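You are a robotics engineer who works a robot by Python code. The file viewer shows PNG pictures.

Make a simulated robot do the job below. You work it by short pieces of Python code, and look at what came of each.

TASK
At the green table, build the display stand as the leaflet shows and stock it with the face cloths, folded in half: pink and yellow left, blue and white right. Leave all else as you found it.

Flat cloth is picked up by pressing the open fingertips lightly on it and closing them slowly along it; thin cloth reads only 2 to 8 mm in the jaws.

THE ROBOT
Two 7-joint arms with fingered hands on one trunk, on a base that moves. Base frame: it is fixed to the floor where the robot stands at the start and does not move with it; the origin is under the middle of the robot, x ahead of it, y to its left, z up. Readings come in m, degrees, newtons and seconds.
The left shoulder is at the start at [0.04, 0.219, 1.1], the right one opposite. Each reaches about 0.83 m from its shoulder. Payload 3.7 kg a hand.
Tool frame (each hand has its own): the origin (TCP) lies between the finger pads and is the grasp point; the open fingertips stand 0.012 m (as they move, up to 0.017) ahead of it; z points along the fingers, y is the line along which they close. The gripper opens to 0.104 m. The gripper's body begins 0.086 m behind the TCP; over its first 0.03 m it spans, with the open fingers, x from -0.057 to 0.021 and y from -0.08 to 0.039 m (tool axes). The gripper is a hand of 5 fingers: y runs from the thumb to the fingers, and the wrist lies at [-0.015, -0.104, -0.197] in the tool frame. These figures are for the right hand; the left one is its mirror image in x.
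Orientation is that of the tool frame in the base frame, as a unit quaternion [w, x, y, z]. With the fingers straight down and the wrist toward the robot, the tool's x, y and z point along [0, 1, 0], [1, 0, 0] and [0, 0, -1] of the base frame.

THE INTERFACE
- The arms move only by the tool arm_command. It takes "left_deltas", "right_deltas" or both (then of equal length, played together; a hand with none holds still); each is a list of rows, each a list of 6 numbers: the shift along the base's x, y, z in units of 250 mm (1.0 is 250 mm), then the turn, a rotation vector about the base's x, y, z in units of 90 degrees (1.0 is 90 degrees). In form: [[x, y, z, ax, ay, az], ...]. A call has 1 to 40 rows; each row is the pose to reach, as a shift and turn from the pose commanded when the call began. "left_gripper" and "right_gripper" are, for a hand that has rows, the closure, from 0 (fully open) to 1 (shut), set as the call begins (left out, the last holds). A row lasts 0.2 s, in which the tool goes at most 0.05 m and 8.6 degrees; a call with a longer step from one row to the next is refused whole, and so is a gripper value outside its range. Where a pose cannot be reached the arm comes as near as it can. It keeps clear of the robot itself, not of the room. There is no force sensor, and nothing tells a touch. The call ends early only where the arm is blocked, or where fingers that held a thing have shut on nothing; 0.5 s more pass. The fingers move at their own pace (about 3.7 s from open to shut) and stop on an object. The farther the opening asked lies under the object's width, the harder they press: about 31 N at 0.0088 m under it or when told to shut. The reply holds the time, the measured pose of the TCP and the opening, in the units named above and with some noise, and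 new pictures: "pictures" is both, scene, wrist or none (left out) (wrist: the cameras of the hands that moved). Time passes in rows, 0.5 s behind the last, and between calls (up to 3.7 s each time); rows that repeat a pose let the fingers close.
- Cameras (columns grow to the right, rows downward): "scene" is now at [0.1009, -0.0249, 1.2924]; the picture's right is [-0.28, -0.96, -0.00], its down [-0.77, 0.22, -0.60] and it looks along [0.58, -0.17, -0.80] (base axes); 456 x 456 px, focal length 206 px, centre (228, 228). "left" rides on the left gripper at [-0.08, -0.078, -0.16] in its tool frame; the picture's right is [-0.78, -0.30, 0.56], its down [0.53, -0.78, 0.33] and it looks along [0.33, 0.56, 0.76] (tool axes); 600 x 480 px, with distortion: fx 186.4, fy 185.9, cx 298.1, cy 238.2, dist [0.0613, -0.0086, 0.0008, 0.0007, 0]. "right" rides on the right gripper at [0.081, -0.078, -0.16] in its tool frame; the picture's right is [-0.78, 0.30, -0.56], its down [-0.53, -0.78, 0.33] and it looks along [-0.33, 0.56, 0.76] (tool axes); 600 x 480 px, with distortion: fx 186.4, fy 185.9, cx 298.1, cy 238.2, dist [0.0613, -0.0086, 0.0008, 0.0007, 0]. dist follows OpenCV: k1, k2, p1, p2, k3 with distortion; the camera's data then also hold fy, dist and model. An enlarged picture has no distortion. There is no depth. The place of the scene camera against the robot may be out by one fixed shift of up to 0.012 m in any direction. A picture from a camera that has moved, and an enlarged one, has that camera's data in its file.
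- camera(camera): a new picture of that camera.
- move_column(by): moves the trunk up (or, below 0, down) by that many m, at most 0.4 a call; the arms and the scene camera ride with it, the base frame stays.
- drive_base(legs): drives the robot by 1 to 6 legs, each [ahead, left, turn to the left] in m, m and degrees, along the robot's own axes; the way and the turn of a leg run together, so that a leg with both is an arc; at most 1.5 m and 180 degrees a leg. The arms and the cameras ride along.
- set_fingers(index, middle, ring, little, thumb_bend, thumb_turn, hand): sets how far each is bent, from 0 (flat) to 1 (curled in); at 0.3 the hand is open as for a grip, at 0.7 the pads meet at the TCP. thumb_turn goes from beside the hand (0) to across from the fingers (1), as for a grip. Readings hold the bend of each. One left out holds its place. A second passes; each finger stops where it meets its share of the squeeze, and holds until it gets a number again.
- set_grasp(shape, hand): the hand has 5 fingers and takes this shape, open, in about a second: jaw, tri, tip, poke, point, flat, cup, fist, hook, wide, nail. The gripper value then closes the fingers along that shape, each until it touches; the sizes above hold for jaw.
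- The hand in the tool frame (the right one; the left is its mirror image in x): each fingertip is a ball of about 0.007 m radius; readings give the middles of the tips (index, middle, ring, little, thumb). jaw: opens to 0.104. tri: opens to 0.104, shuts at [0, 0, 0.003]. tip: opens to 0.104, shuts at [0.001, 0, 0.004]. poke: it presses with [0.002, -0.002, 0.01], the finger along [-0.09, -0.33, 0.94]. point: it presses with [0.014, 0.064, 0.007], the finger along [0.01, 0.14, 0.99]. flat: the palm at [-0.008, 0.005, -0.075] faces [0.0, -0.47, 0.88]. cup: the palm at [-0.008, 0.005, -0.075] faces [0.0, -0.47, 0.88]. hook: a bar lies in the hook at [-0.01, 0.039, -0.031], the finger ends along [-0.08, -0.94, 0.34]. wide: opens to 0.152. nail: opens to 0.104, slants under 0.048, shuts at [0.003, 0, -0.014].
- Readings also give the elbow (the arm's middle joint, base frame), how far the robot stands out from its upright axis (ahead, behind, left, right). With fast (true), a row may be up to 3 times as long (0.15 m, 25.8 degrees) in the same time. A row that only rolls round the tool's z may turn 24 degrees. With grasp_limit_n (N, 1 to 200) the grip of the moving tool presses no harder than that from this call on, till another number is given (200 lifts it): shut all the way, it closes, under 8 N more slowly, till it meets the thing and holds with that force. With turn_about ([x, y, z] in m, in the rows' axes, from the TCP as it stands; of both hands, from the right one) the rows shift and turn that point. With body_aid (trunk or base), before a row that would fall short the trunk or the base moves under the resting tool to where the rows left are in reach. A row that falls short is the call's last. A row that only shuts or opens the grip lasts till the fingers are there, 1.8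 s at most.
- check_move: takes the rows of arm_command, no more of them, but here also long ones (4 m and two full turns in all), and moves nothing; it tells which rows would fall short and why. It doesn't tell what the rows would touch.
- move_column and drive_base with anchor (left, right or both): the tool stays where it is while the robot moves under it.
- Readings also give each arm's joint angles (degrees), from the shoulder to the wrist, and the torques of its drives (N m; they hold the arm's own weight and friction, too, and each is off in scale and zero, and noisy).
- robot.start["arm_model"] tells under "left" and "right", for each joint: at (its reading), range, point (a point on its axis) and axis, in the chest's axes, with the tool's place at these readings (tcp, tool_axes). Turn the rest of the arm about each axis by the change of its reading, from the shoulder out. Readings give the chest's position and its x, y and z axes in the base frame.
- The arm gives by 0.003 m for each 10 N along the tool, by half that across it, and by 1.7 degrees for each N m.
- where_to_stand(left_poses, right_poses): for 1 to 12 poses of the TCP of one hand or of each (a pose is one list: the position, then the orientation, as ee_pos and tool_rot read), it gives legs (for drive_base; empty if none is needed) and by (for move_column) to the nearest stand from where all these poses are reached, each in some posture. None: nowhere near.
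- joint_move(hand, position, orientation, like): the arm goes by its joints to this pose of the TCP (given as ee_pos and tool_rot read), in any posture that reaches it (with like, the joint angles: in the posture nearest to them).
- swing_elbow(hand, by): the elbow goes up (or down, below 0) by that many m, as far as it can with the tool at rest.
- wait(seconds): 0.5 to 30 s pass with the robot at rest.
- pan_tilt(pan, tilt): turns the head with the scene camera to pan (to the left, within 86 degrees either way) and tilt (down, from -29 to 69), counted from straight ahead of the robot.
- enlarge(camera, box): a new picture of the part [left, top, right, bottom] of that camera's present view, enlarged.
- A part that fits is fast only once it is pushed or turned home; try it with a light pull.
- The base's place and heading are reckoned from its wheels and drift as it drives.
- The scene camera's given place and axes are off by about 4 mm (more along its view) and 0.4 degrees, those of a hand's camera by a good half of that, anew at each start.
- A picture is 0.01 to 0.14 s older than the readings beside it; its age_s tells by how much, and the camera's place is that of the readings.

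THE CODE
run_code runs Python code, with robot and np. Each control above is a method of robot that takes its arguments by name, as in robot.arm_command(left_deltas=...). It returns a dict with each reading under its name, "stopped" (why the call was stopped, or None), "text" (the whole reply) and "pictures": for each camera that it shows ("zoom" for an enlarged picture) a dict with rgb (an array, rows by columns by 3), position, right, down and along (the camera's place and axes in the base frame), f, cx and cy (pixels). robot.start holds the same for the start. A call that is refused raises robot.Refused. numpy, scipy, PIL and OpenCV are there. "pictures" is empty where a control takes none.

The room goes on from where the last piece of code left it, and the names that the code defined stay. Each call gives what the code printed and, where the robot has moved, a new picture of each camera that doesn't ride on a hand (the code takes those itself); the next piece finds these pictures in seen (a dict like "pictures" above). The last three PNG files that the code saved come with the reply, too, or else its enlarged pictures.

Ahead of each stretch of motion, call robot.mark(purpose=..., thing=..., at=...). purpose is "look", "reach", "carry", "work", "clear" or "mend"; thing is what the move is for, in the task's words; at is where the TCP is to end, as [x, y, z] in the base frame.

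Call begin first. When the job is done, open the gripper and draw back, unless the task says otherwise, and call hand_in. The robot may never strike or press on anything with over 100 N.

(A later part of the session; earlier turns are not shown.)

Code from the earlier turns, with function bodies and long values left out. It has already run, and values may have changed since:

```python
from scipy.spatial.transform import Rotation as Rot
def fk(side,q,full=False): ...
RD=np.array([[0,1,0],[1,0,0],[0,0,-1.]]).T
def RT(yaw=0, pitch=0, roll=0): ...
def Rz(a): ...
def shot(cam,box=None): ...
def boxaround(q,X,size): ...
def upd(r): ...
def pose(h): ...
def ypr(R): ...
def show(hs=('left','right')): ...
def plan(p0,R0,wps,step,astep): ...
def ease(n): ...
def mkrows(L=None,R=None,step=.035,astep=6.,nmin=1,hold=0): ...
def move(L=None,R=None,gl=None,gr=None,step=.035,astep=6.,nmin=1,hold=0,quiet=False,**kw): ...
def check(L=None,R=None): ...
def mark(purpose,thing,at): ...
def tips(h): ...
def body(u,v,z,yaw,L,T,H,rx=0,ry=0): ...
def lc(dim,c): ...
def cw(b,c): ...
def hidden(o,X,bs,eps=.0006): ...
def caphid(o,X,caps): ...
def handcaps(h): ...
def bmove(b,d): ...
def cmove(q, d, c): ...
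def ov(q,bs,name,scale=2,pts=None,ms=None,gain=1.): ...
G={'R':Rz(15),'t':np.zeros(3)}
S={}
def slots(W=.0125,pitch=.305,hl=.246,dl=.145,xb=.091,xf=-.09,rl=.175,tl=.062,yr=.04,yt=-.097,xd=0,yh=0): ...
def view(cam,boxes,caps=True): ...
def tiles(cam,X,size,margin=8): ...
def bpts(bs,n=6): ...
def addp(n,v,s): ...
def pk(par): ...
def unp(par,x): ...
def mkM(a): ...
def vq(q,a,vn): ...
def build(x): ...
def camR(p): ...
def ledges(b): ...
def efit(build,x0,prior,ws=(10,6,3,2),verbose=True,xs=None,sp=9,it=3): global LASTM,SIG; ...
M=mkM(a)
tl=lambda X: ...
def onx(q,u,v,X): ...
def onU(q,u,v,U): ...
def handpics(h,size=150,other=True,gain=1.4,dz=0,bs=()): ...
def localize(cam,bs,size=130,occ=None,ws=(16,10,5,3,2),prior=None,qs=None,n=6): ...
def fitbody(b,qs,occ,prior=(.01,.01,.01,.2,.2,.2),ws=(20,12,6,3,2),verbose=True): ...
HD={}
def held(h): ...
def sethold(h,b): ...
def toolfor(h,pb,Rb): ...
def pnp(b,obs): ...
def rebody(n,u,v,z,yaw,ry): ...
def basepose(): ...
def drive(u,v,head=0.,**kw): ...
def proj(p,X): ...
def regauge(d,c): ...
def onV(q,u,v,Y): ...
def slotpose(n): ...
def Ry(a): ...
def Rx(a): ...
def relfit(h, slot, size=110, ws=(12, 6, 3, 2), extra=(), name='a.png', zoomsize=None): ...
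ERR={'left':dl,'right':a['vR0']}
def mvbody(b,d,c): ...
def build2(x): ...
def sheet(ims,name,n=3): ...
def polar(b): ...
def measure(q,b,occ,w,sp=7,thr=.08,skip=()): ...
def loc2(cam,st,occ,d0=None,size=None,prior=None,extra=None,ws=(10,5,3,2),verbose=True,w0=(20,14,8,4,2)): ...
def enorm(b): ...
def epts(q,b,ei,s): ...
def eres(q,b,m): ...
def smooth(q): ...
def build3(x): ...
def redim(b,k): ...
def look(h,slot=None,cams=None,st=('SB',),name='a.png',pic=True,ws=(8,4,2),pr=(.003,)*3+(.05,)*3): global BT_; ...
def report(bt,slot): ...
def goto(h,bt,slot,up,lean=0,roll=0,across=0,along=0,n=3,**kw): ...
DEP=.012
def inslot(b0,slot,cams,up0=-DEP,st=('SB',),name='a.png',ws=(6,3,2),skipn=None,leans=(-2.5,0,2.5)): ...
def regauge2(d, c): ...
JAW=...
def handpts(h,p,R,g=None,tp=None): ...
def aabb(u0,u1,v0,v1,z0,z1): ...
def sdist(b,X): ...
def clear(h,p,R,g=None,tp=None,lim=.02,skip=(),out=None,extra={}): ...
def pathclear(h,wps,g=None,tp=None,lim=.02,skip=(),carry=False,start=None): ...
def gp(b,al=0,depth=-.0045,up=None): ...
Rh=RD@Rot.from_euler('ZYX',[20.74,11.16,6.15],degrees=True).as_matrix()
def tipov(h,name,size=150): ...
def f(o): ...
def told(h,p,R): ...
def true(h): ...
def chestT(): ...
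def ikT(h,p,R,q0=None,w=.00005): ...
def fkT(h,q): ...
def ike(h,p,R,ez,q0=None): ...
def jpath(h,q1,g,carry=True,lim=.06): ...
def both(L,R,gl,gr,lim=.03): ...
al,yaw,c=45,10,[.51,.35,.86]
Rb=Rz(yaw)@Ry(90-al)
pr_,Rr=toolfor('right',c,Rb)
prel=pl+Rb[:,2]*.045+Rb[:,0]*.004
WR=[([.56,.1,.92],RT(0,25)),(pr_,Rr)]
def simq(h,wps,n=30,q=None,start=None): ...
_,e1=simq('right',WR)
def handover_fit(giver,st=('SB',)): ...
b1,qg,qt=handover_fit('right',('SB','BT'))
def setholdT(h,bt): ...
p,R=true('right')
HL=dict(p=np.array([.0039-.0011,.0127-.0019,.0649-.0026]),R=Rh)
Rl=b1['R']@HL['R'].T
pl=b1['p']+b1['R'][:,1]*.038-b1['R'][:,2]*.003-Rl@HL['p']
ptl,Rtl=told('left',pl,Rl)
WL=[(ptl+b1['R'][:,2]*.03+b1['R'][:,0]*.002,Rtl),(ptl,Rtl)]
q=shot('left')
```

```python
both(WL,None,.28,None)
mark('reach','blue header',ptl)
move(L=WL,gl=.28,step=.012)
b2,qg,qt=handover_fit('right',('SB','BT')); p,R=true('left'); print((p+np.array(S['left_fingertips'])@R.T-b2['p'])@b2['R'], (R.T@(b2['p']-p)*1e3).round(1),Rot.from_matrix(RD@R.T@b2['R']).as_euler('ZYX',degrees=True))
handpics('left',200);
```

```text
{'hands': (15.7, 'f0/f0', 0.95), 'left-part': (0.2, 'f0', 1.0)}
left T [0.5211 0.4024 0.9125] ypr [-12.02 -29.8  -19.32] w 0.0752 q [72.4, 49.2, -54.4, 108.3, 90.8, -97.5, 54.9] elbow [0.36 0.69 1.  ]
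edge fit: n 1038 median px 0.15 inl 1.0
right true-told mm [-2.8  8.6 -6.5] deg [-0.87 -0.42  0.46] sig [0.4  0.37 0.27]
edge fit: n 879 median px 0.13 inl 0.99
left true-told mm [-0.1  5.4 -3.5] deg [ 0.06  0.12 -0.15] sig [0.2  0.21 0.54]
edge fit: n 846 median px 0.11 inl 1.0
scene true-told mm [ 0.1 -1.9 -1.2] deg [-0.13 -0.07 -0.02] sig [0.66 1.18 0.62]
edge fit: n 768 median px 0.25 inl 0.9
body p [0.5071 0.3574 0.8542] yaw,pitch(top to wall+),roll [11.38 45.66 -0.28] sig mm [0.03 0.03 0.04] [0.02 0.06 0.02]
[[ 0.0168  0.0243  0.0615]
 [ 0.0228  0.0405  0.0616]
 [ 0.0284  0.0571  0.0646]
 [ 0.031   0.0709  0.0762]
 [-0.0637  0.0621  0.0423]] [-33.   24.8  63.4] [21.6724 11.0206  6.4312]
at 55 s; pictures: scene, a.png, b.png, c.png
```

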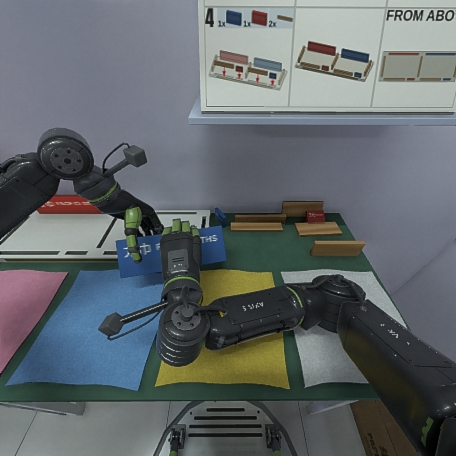

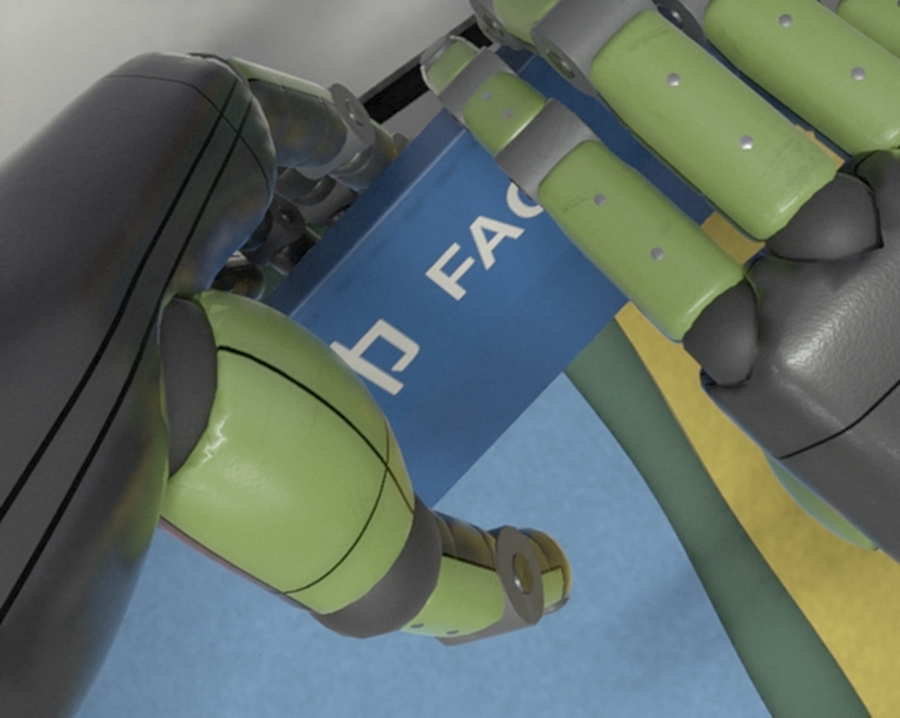

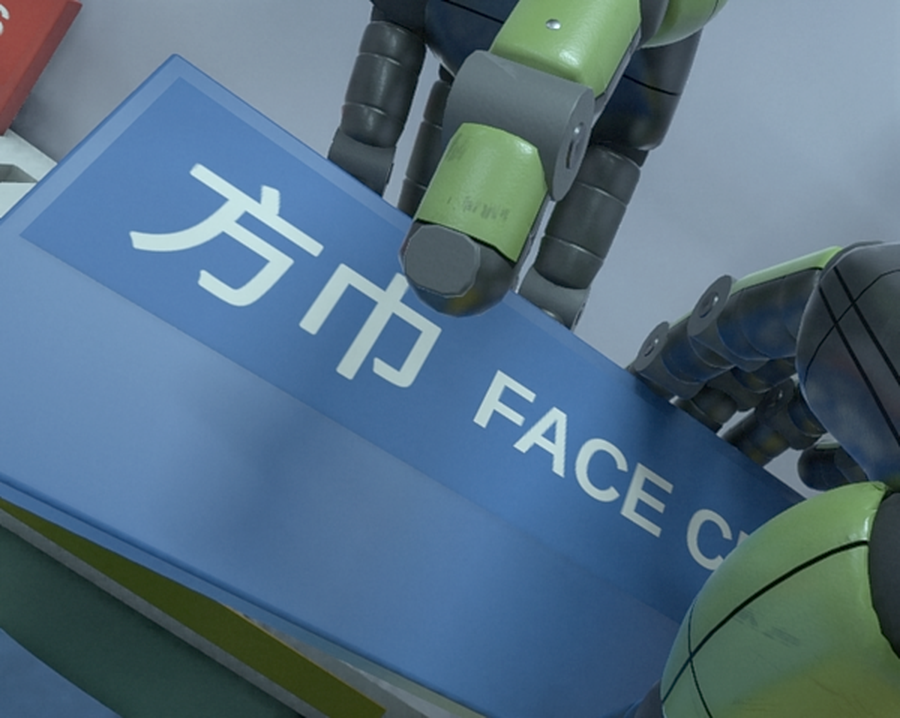

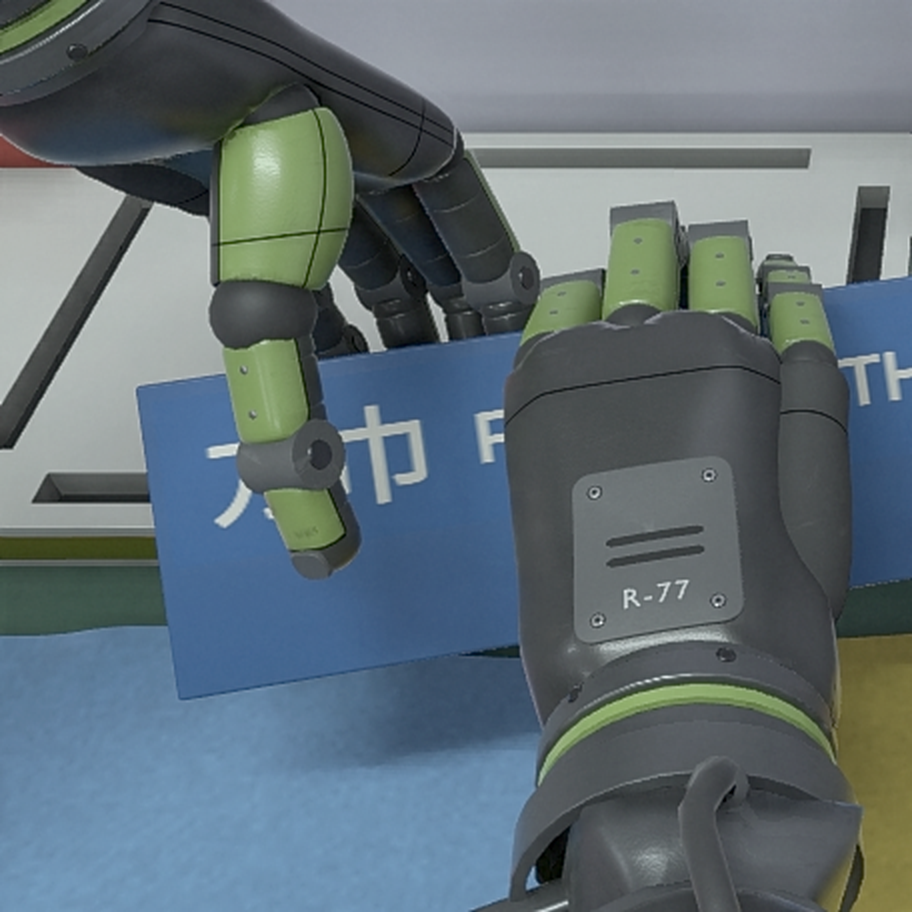

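```python
r=upd(robot.set_fingers(index=.57,middle=.57,ring=.565,little=.5,thumb_bend=.9,hand='left')); print(S['t'],S['left_bend'],np.array(S['left_fingertips']))
if S['left_fingertips'][4][1]<.01:
    r=upd(robot.wait(seconds=1.0)); print(S['t'],S['left_bend'],np.array(S['left_fingertips']))
print(S['right_bend'],S['right_width'])
handpics('left',200);
```

```text
56.7 [0.48, 0.54, 0.56, 0.42, 0.81, 1.0] [[-0.0061  0.0362  0.0041]
 [ 0.0116  0.0273  0.0044]
 [ 0.0279  0.0259 -0.0001]
 [ 0.0438  0.0454 -0.0129]
 [-0.009   0.0151 -0.0091]]
[0.4, 0.39, 0.4, 0.43, 0.37, 0.99] 0.0822
at 57 s; pictures: scene, a.png, b.png, c.png
```

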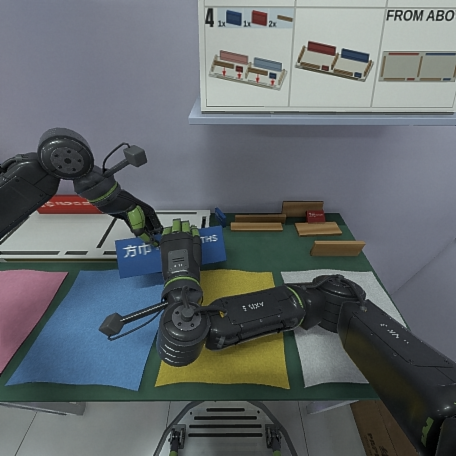

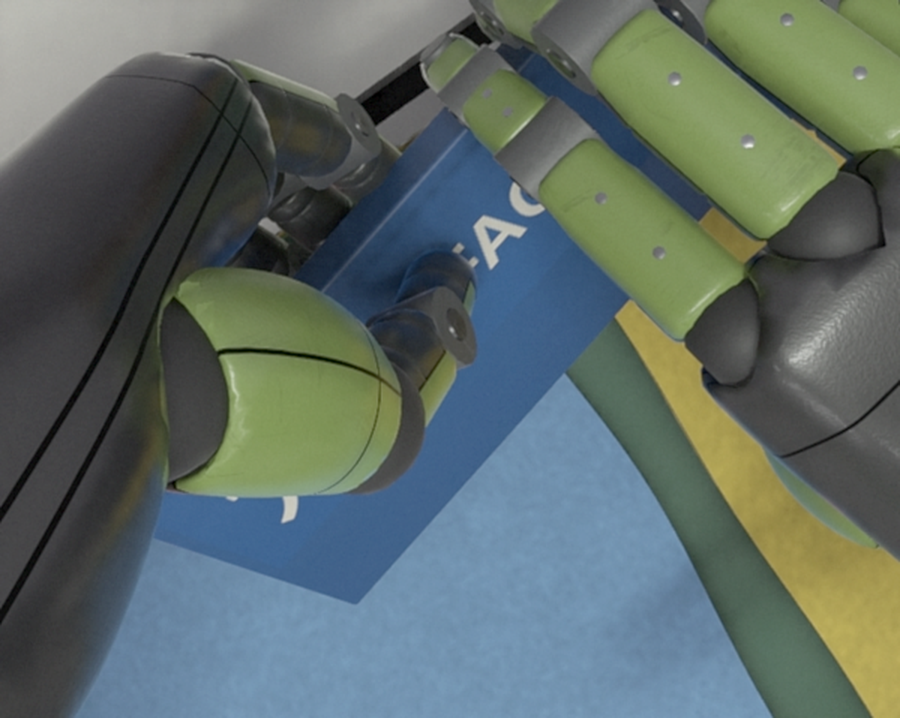

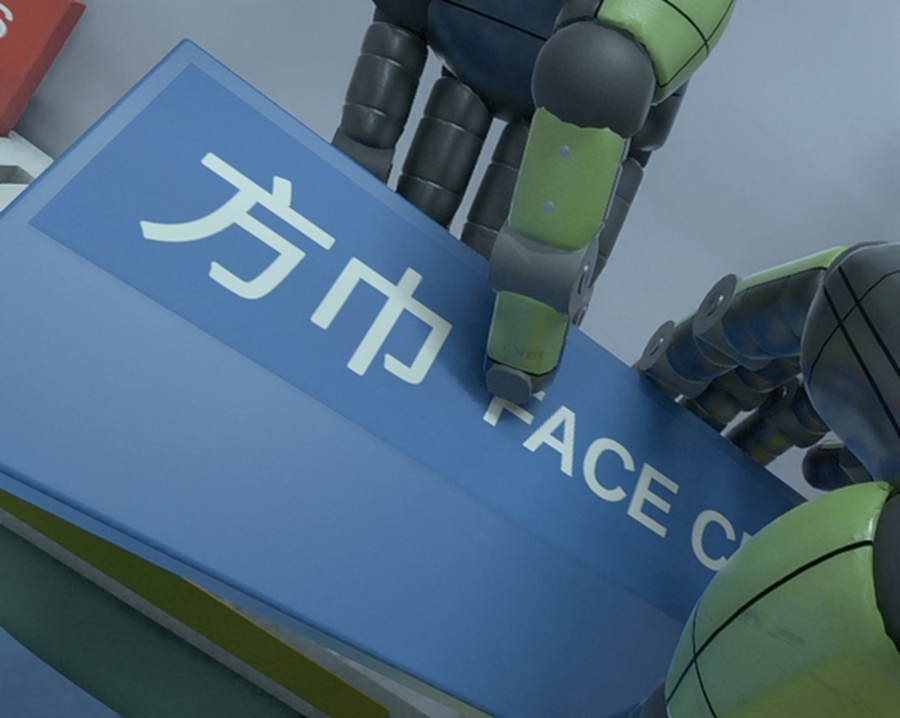

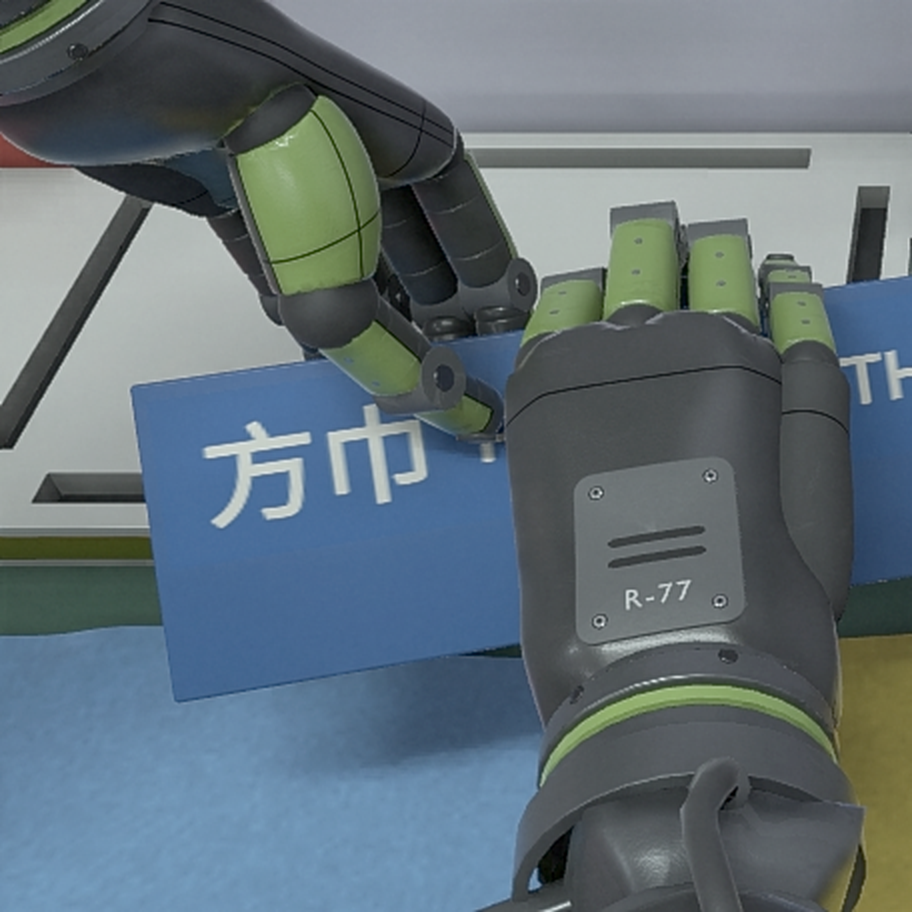

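```python
p,R=pose('right'); setholdT('left',b2); HD.pop('right')
mark('clear','blue header',p-R[:,2]*.04+[0,-.08,0])
move(R=[(p+[0,0,1e-5],R)],gr=0,nmin=2,quiet=True)
WR=[(p-R[:,2]*.025,R),(p-R[:,2]*.04+[0,-.04,0],R),([.52,.16,.92],RT(5,28))]
both(None,WR,None,0); simq('right',WR)
move(R=WR,step=.03)
r=upd(robot.set_fingers(little=.54,hand='left')); print(S['left_bend'],np.array(S['left_fingertips']))
bt=look('left',st=('SB','BT'))
```

```text
{'hands': (16.7, 'f0/f0', 0.0), 'right-part': (5.6, 'f0', 0.0)}
right end q [  55.   30.  -61.  146.    7. -110.   66.] elbow [ 0.39 -0.12  0.9 ] min elbow z 0.88
right T [0.5141 0.2135 0.9205] ypr [ 7.82 36.41  0.44] w 0.103 q [55.3, 21.9, -73.0, 143.9, -9.3, -109.9, 67.4] elbow [ 0.4  -0.08  0.89]
[0.46, 0.5, 0.56, 0.48, 0.85, 0.99] [[-0.0048  0.0382  0.0036]
 [ 0.0108  0.0316  0.0061]
 [ 0.0279  0.0259 -0.0001]
 [ 0.0442  0.0384 -0.0112]
 [-0.0112  0.0192 -0.0104]]
hand err [-0.2  5.5 -3.5] [ 0.06  0.12 -0.16]
part fit n 681 med 0.18 inl 0.9 sig [0.07 0.15 0.1 ]
in hand [-28.4  24.1  63.3] [26.74 10.56 11.97]
at 61 s; pictures: scene, a.png
```

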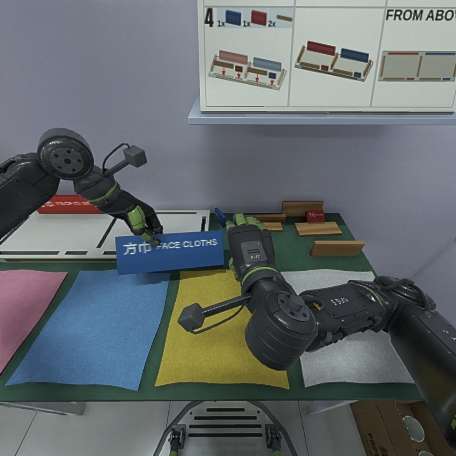

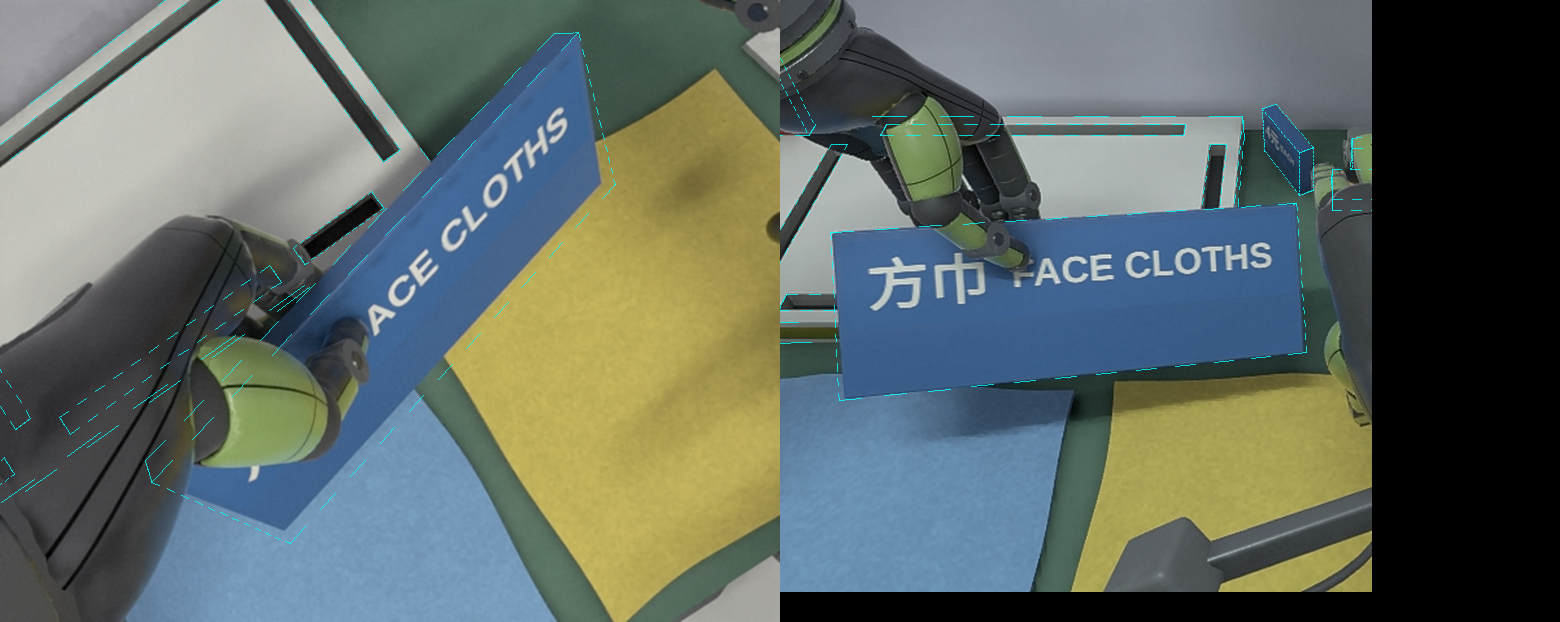

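```python
r=upd(robot.wait(seconds=.5)); print(S['t'],S['left_bend'],np.array(S['left_fingertips']))
def multifit(h,cams,st=('SB',),leans=(-8,-4,0,4,8),yaws=(0,),name='a.png'):
    c=pose(h)[0]; occ=list(M.values()); bt=mvbody(held(h),ERR[h],c); allq=[]
    for cam in cams: allq+=loc2(cam,[M[n] for n in st],occ+[bt],extra=bpts([bt],8),verbose=False)[1]
    bt=mvbody(held(h),ERR[h],c); best=None
    for l in leans:
      for yw in yaws:
        b0=mvbody(bt,np.r_[0,0,0,np.radians(l)*bt['R'][:,1]+np.radians(yw)*bt['R'][:,2]],c); b=fitbody(b0,allq,occ,prior=(.004,)*3+(.08,)*3,ws=(24,12,6,3,2),verbose=False)
        rs=np.concatenate([eres(q,b,m[0]) for q,m in zip(allq,LASTM)]); sc=np.exp(-(rs/.7)**2).sum()
        if best is None or sc>best[0]: best=(sc,b,len(rs))
    b=best[1]; setholdT(h,b); print('score',round(best[0]),best[2],'in hand',(HD[h]['p']*1e3).round(1),Rot.from_matrix(RD@HD[h]['R']).as_euler('ZYX',degrees=True).round(2))
    ims=[]
    for cam in cams:
        q=shot(cam); uv=proj(q,bpts([b])); uv=uv[uv[:,0]>-1000]; sz=np.clip(max(np.ptp(uv[:,0]),np.ptp(uv[:,1])*(1 if cam=='scene' else 1.25))*1.25,76 if cam=='scene' else 100,400)
        z=shot(cam,boxaround(q,bpts([b]),sz)); z=cmove(z,ERR[cam],z['tool'][0] if cam!='scene' else np.array(z['position'])); ims.append(ov(z,occ+[b],None,1.3,gain=1.3))
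    sheet(ims,name,len(ims)); return b
bt=multifit('left',['left','scene'],('SB','BT'))
X,rr,nm=handpts('left',*true('left'),tp=S['left_fingertips']); l=(X-bt['p'])@bt['R']
for f_ in('f0','f1','f2','f3','palm'):
    i=[k for k in range(len(nm)) if nm[k]==f_]; j=i[np.argmax(l[i,0]+rr[i])]; print(f_,'extent',round(l[j,0]+rr[j],4),'at height',l[j,2].round(3))
p,R=true('left'); print((p+np.array(S['left_fingertips'])@R.T-bt['p'])@bt['R'])
```

```text
61.4 [0.46, 0.51, 0.56, 0.5, 0.85, 0.99] [[-0.0048  0.0382  0.0036]
 [ 0.0102  0.0309  0.0052]
 [ 0.0279  0.0259 -0.0001]
 [ 0.0441  0.0346 -0.0119]
 [-0.0112  0.0192 -0.0104]]
score 640 993 in hand [-23.9  31.1  65.3] [27.32  6.08 12.54]
f0 extent 0.02 at height 0.072
f1 extent 0.027 at height 0.093
f2 extent 0.033 at height 0.091
f3 extent 0.0407 at height 0.095
palm extent 0.0231 at height 0.13
[[ 0.0085  0.0271  0.0585]
 [ 0.009   0.043   0.0534]
 [ 0.0121  0.0619  0.055 ]
 [ 0.026   0.0749  0.0657]
 [-0.0127  0.0326  0.0694]]
at 61 s; pictures: scene, a.png
```

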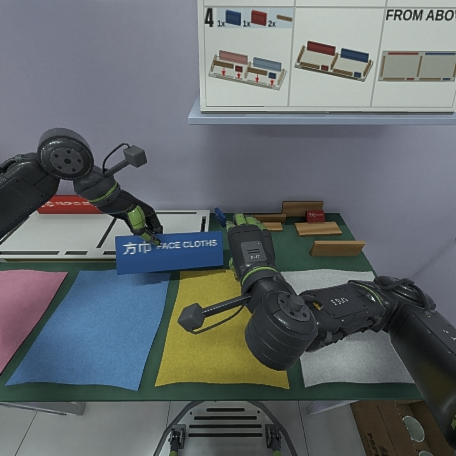

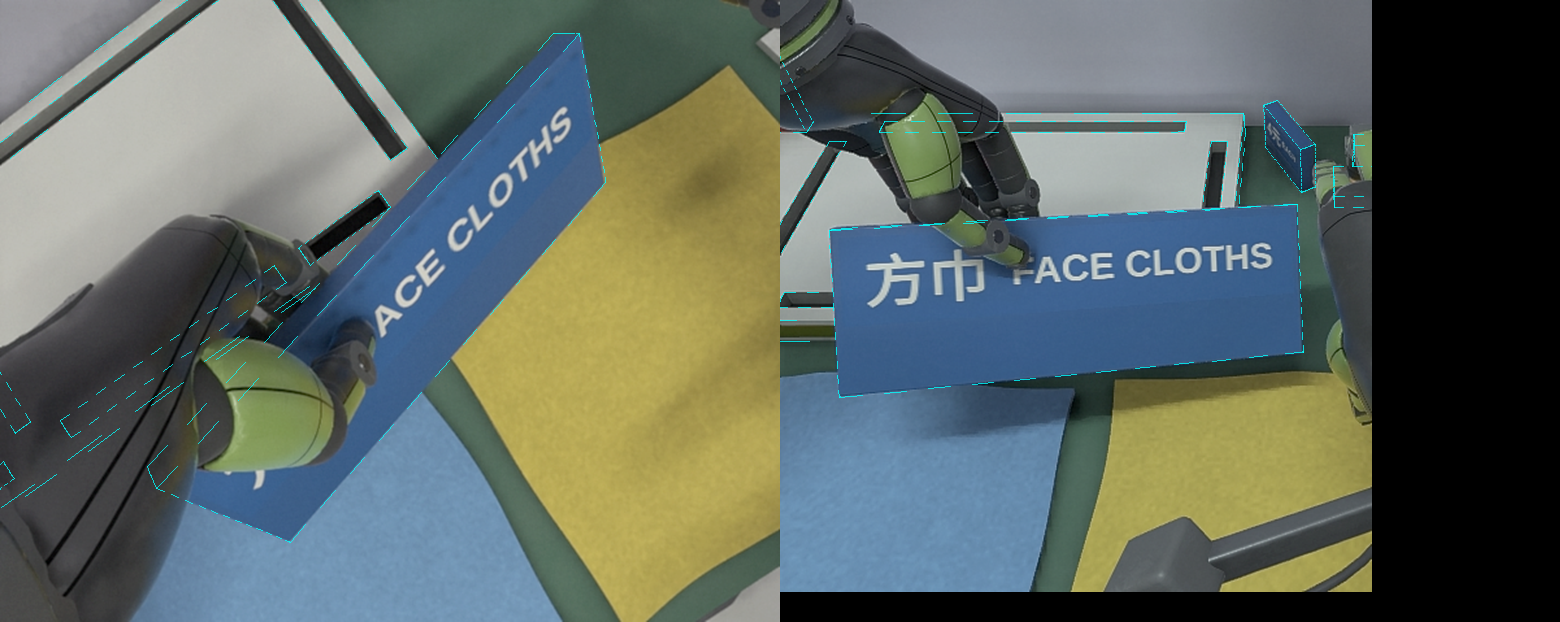

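```python
r=upd(robot.set_fingers(little=.58,hand='left'))
ps,Rs=slotpose('Hr'); Rb=Rs@Ry(-4.5); pg,Rg=toolfor('left',ps+[-.007,0,.012],Rb); pg,Rg=told('left',pg,Rg); print(pg,ypr(Rg))
p,R=pose('left'); mid=toolfor('left',[.64,.45,.865],Ry(15))
WL=[mid,(pg+[-.03,0,.015],Rg),(pg,Rg)]; pathclear('left',WL,tp=S['left_fingertips'],carry=True,lim=.04); simq('left',WL); both(WL,None,None,None); check(L=WL)
mark('carry','blue header',pg)
move(L=WL,step=.03); print(S['left_bend'])
bt=multifit('left',['left','scene'],leans=(-3,0,3)); report(bt,'Hr')
def extents(h,bt):
    X,rr,nm=handpts(h,*true(h),tp=S[h+'_fingertips']); d=.8175-X[:,0]-rr; print('wall gap mm',{f_:round(float(min(d[k] for k in range(len(nm)) if nm[k]==f_))*1e3,1) for f_ in('f0','f1','f2','f3','palm','cam')})
extents('left',bt)
```

```text
[0.7503 0.5099 0.8611] [-26.1423  15.2131  -6.5031]
clearance mm {'part-SB': (11.5, '', 1.0), 'wall': (10.3, 'f3', 1.0), 'part-table': (33.6, '', 1.0), 'part-wall': (33.1, '', 1.0)}
left end q [ 60.  48. -46.  76.  80. -53. -10.] elbow [0.35 0.68 0.96] min elbow z 0.96
{'hands': (149.7, 'th/f0', 0.0), 'right-part': (51.7, 'f0', 0.03)}
every row is in reach
left fingertips at the last pose, as now bent (base frame): [[0.883, 0.266, 0.868], [0.888, 0.281, 0.864], [0.897, 0.299, 0.865], [0.906, 0.311, 0.875], [0.864, 0.278, 0.878]]
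left T [0.7496 0.5095 0.8614] ypr [-26.17  14.98  -6.85] w 0.0106 q [59.9, 47.8, -45.8, 76.7, 79.7, -53.9, -9.6] elbow [0.35 0.68 0.96]
[0.46, 0.51, 0.56, 0.57, 0.85, 0.99]
score 679 863 in hand [-22.9  29.1  66.4] [25.77  6.08 14.21]
part vs slot mm (across,along,up) [-4.2   1.58 10.04] yaw,lean,roll [-1.43 -4.51  1.56] | ends across [-1.41, -7.0] up [13.4, 6.7]
wall gap mm {'f0': 21.2, 'f1': 15.7, 'f2': 9.7, 'f3': 5.8, 'palm': 22.3, 'cam': 164.3}
at 65 s; pictures: scene, a.png
```

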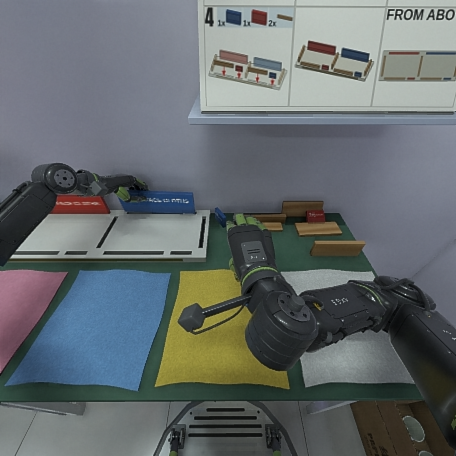

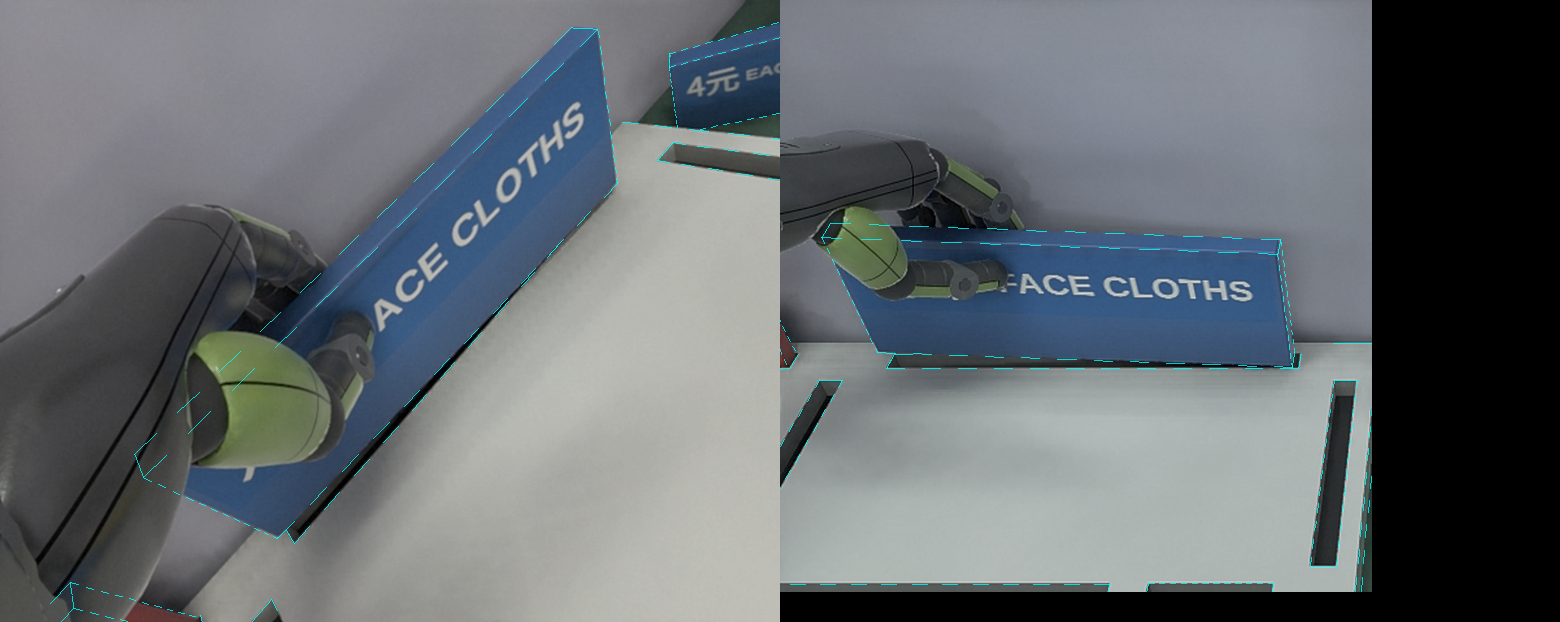

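```python
goto('left',bt,'Hr',.003,lean=-4.3)
bt=look('left','Hr',ws=(6,3,2)); extents('left',bt)
```

```text
shift mm [ 4.2  -1.58 -7.04] turn [-1.55  0.23  1.31]
left T [0.7531 0.5086 0.8529] ypr [-24.39  15.55  -8.68] w 0.0106 q [58.7, 47.2, -45.3, 75.6, 80.1, -52.4, -9.1] elbow [0.35 0.68 0.95]
hand err [ 4.5  5.9 -3.7] [-0.1  -0.05 -0.06]
part fit n 812 med 0.21 inl 0.99 sig [0.15 0.13 0.13]
in hand [-22.7  28.8  66.5] [25.78  6.23 14.22]
part vs slot mm (across,along,up) [ 0.05 -0.58  3.22] yaw,lean,roll [-0.07 -4.28 -0.25] | ends across [0.25, -0.14] up [2.7, 3.8]
wall gap mm {'f0': 17.3, 'f1': 12.2, 'f2': 6.5, 'f3': 2.9, 'palm': 19.6, 'cam': 161.8}
at 66 s; pictures: scene, a.png
```

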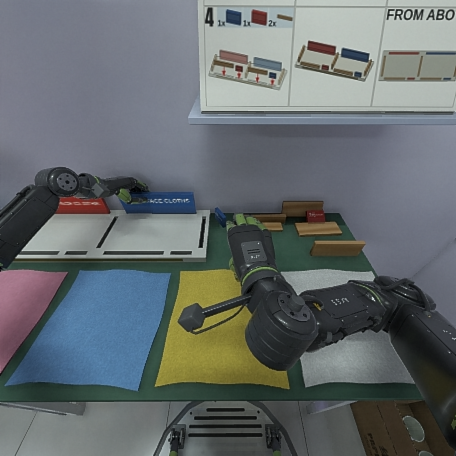

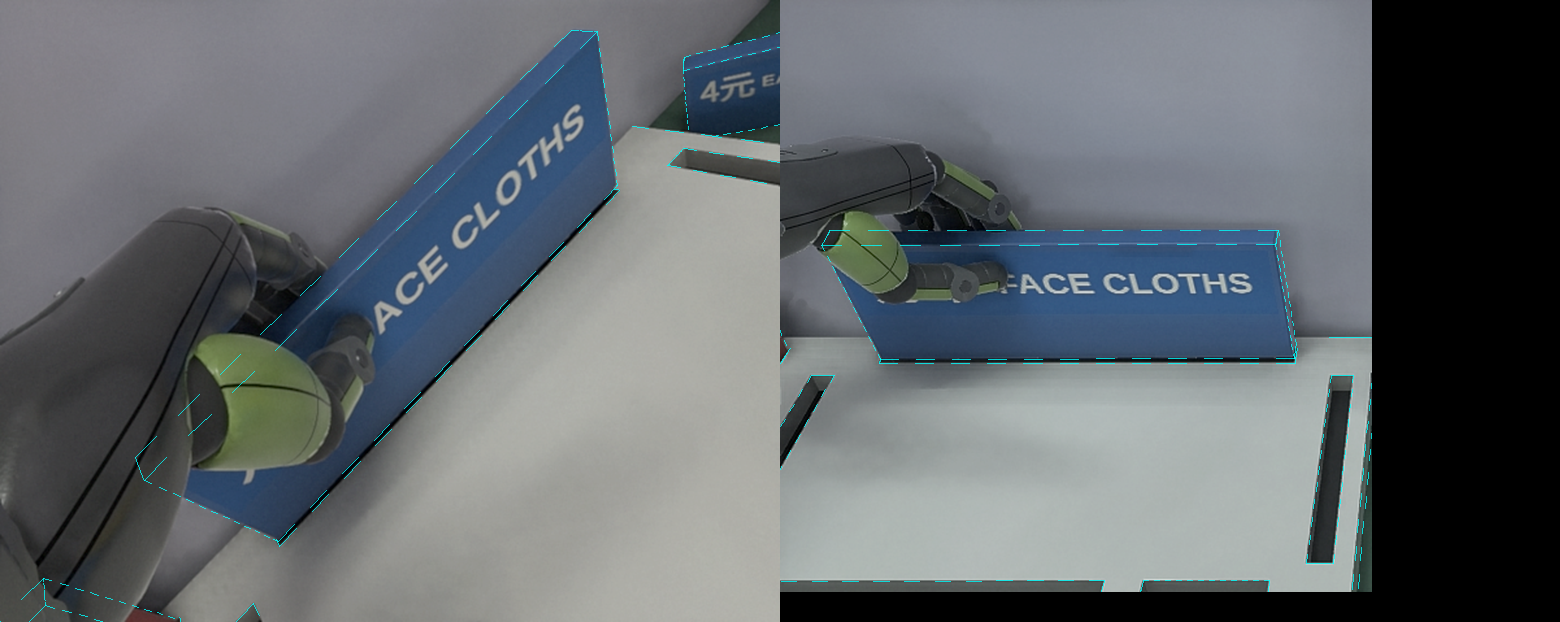

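```python
def insert(h,bt,slot,lean0=0,lean1=0,ups=(.001,-.002,-.006,-.010,-.0128),across=0,along=0):
    ps,Rs=slotpose(slot)
    if (Rs.T@bt['R'])[0,0]<0: Rs=Rs@Rz(180)
    c=true(h)[0]; rows=[]
    for i,up in enumerate(ups):
        l=lean0+(lean1-lean0)*i/max(1,len(ups)-1); Rd=Rs@Ry(l)@bt['R'].T; pb=ps+Rs@np.array([across+min(up,0)*np.radians(l)*.5,along,up])
        dp=pb+Rd@(c-bt['p'])-c; rows.append(np.r_[dp@G['R']/.25,Rot.from_matrix(Rd).as_rotvec()@G['R']/(np.pi/2)].round(6).tolist())
    t0=np.array(S[h+'_joint torques']); r=upd(robot.arm_command(**{h+'_deltas':rows})); print('torque change',(np.array(S[h+'_joint torques'])-t0).round(1)); show([h])
    report(mvbody(held(h),ERR[h],pose(h)[0]),slot)
mark('work','blue header',pose('left')[0]+[0,0,-.016])
insert('left',bt,'Hr',-4.3,-3)
bt=inslot(HD['left'],'Hr',['left','scene'],leans=(-4,-2.5,0))
```

```text
torque change [-0.2 -0.3 -0.5 -1.  -0.2 -0.4 -0.2]
left T [0.7545 0.5092 0.8392] ypr [-24.32  14.68  -8.92] w 0.0106 q [58.0, 46.3, -45.6, 73.8, 80.3, -52.0, -10.5] elbow [0.35 0.68 0.95]
part vs slot mm (across,along,up) [  0.63   0.16 -11.02] yaw,lean,roll [-0.08 -3.39 -0.1 ] | ends across [0.81, 0.46] up [-11.2, -10.8]
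part vs slot mm (across,along,up) [  0.85   0.32 -11.51] yaw,lean,roll [ 0.   -3.18  0.15] | ends across [0.83, 0.87] up [-11.2, -11.8]
score 216 of 288 sig up mm 0.17
at 67 s; pictures: scene, a.png
```

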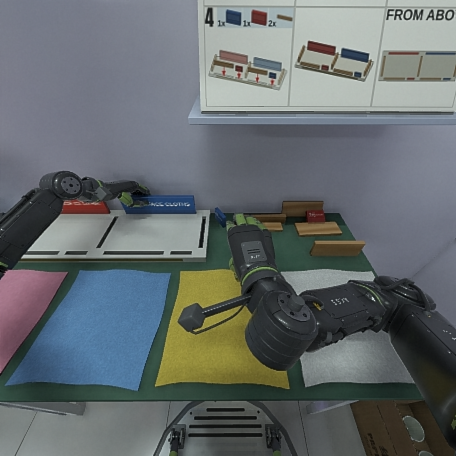

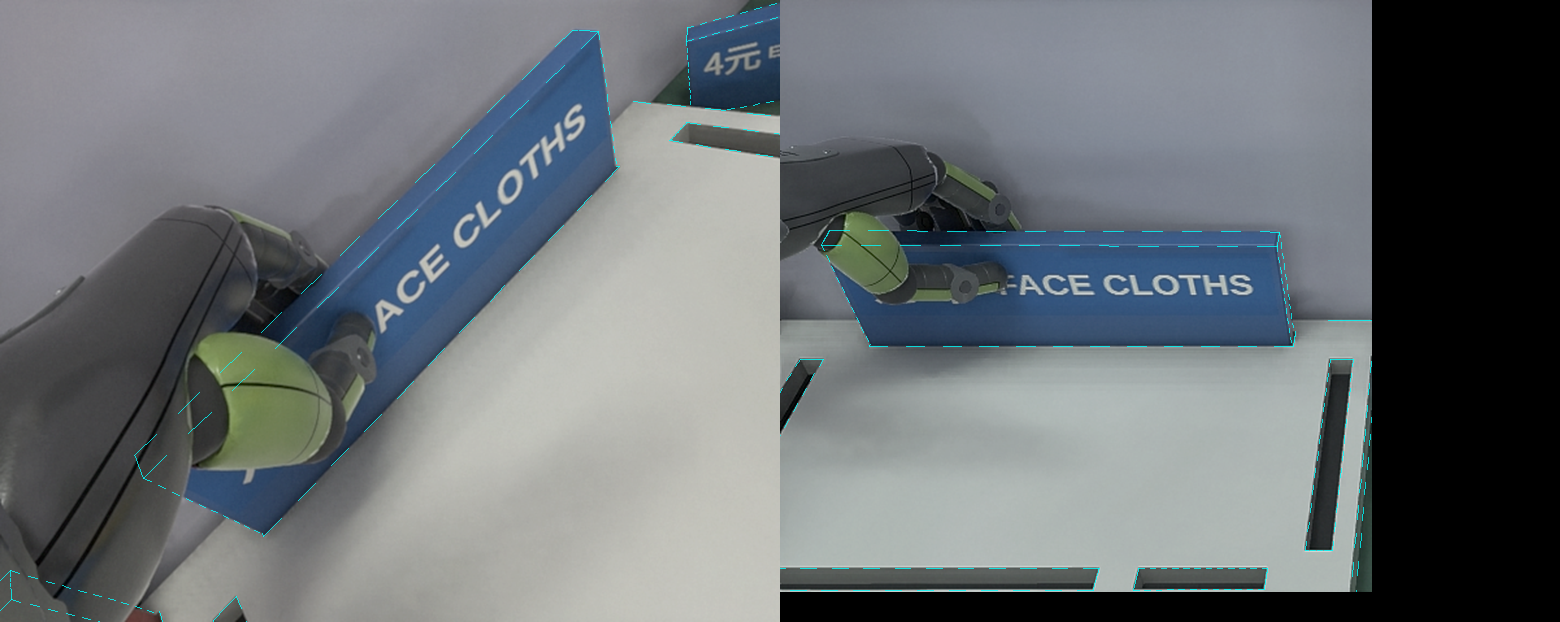

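```python
mark('clear','blue header',[.60,.55,.93])
r=upd(robot.set_fingers(index=.44,middle=.50,ring=.55,thumb_bend=.6,hand='left')); print(S['left_bend'],tips('left'))
p,R=pose('left')
M['BH']=dict(HD.pop('left'),p=slotpose('Hr')[0]-[0,0,DEP],R=slotpose('Hr')[1])
WL=[(p+[-.001,0,.018],R),(p+[-.006,0,.045],R),(p+[-.05,.005,.07],R),([.60,.55,.93],RT(-10,5))]
move(L=WL[:2],step=.02,quiet=True)
b=M['D1']; Rg=RT(0); pg=gp(b,.003,0,b['dim'][2]-.018); pre=pg+[0,0,.05]
WR=[([.56,.05,.91],RT(3,15)),(pre+[-.01,.01,.02],Rg),(pre,Rg)]; simq('right',WR); pathclear('right',WR,.3,lim=.03); check(R=WR)
mark('reach','divider',pg)
move(L=WL[2:],R=WR,gr=.66)
dr,Vr=loc2('right',[M[n] for n in('D1','R2','D3','BT','SB','RT')],list(M.values()),d0=np.zeros(6),prior=[.006]*3+[.01]*3)
q=shot('right'); ov(cmove(q,dr,q['tool'][0]),list(M.values()),'a.png',gain=1.3)
inslot(M['BH'],'Hr',['left','scene'],name='b.png',skipn='BH');
```

```text
[0.44, 0.5, 0.55, 0.57, 0.6, 1.0] [[0.7886 0.486  0.8437]
 [0.7884 0.5036 0.8392]
 [0.7906 0.5229 0.8409]
 [0.7955 0.5382 0.8496]
 [0.737  0.516  0.8297]]
right end q [ 49.  62. -39. 111.  55. -79.  36.] elbow [ 0.28 -0.25  0.97] min elbow z 0.89
clearance mm {}
right hand would fall short: row 1, 2, 3, 4 (row 1: joint 4 at its end (1 is at the shoulder); short by 0.01 m and 1.0 degrees; another posture of the arm reaches the last pose; with body_aid the robot looks for a place from which the rows are in reach)
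right fingertips at the last pose, as now bent (base frame): [[0.625, -0.25, 0.855], [0.623, -0.267, 0.854], [0.619, -0.282, 0.858], [0.612, -0.297, 0.877], [0.512, -0.224, 0.856]]
left T [0.7409 0.5102 0.8876] ypr [-24.42  14.57  -8.59] w 0.0469 q [62.3, 49.6, -46.1, 79.2, 80.4, -56.5, -5.1] elbow [0.35 0.69 0.97]
right T [0.5175 0.2063 0.9207] ypr [ 7.31 35.37  0.53] w 0.0669 q [55.1, 23.0, -71.2, 144.0, -7.2, -109.5, 67.1] elbow [ 0.4  -0.09  0.89]
edge fit: n 1327 median px 0.15 inl 0.98
right true-told mm [-3.2  6.1 -4.5] deg [-0.8  -0.12  0.28] sig [0.08 0.08 0.1 ]
part vs slot mm (across,along,up) [  0.51   0.45 -13.53] yaw,lean,roll [ 0.   -4.52 -0.03] | ends across [0.52, 0.51] up [-13.6, -13.5]
score 220 of 301 sig up mm 0.32
at 71 s; pictures: scene, a.png, b.png
```

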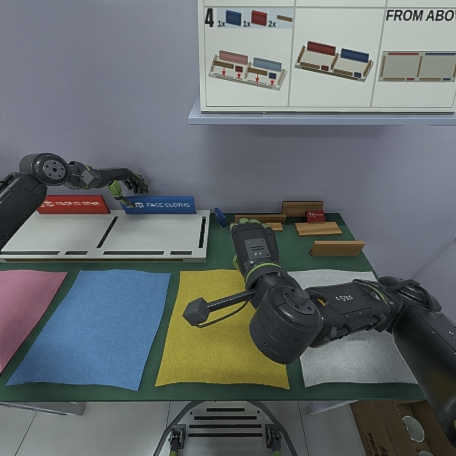

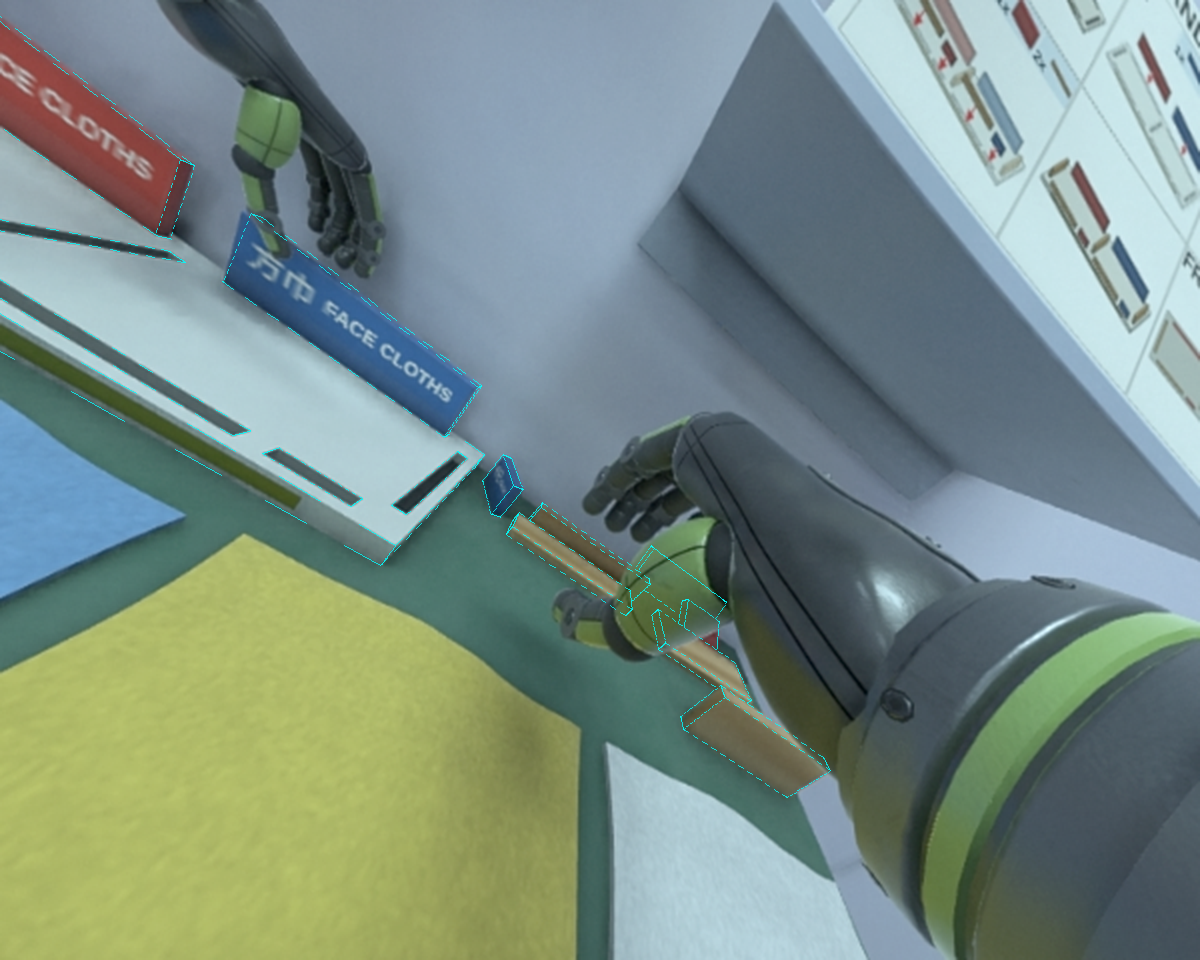

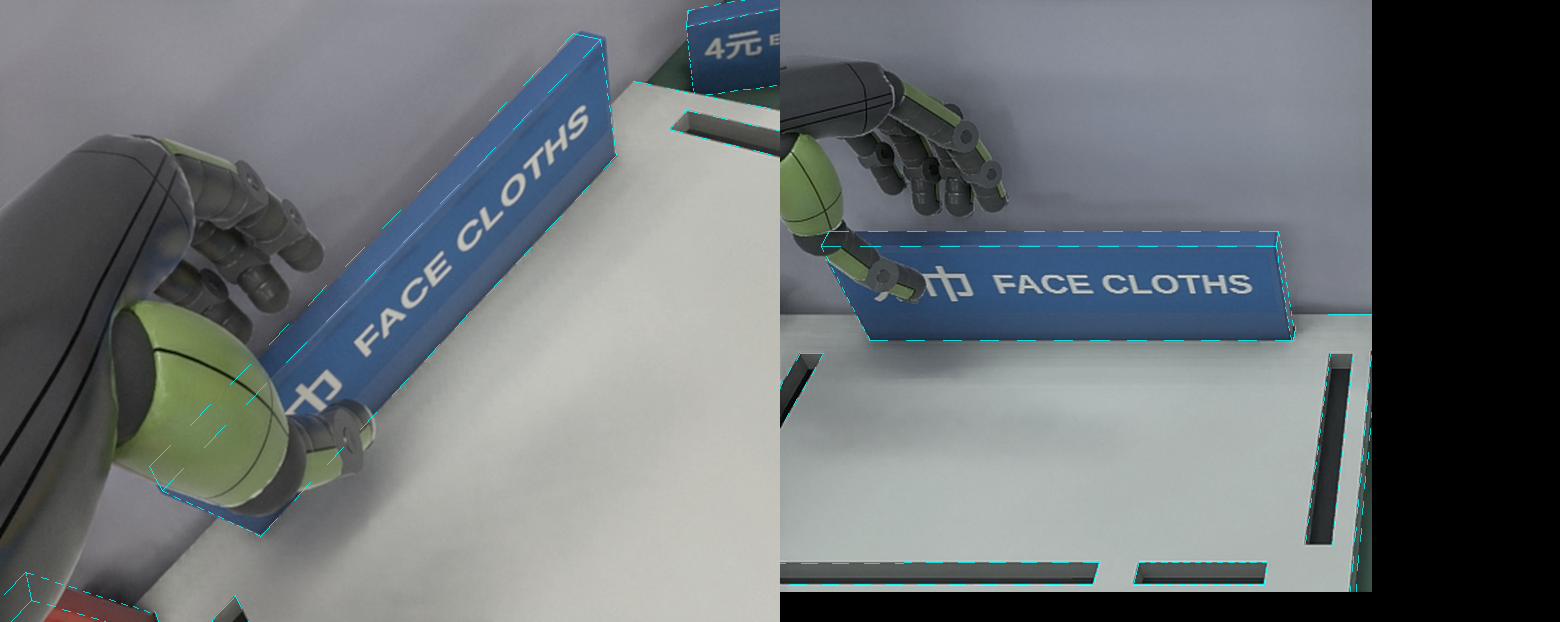

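```python
_move=move
def move(L=None,R=None,force=False,**kw):
    a_=mkrows(L,R,kw.get('step',.035),kw.get('astep',6.),kw.get('nmin',1)); tx=robot.check_move(**a_)['text']
    if 'fall short' in tx and not force: raise RuntimeError(tx)
    return _move(L,R,**kw)
bt=inslot(M['BH'],'Hr',['left','right','scene'],skipn='BH',leans=(-7,-6,-5,-3),ws=(8,4,2))
bt2=inslot(M['RH'],'Hl',['right','scene'],skipn='RH',leans=(-3,0,3),name='b.png')
p,R=true('left'); print(p+np.array(S['left_fingertips'])@R.T)
```

```text
part vs slot mm (across,along,up) [  1.09   0.54 -11.16] yaw,lean,roll [-0.   -6.97  0.  ] | ends across [1.09, 1.09] up [-11.2, -11.2]
score 446 of 663 sig up mm 0.1
part vs slot mm (across,along,up) [  0.3    0.59 -11.29] yaw,lean,roll [ 0.   -0.56  0.  ] | ends across [0.3, 0.3] up [-11.3, -11.3]
score 250 of 354 sig up mm 0.12
[[0.778  0.4938 0.8905]
 [0.7788 0.5116 0.8868]
 [0.7819 0.5307 0.887 ]
 [0.7857 0.5456 0.8962]
 [0.7277 0.5239 0.8767]]
at 71 s; pictures: b.png
```

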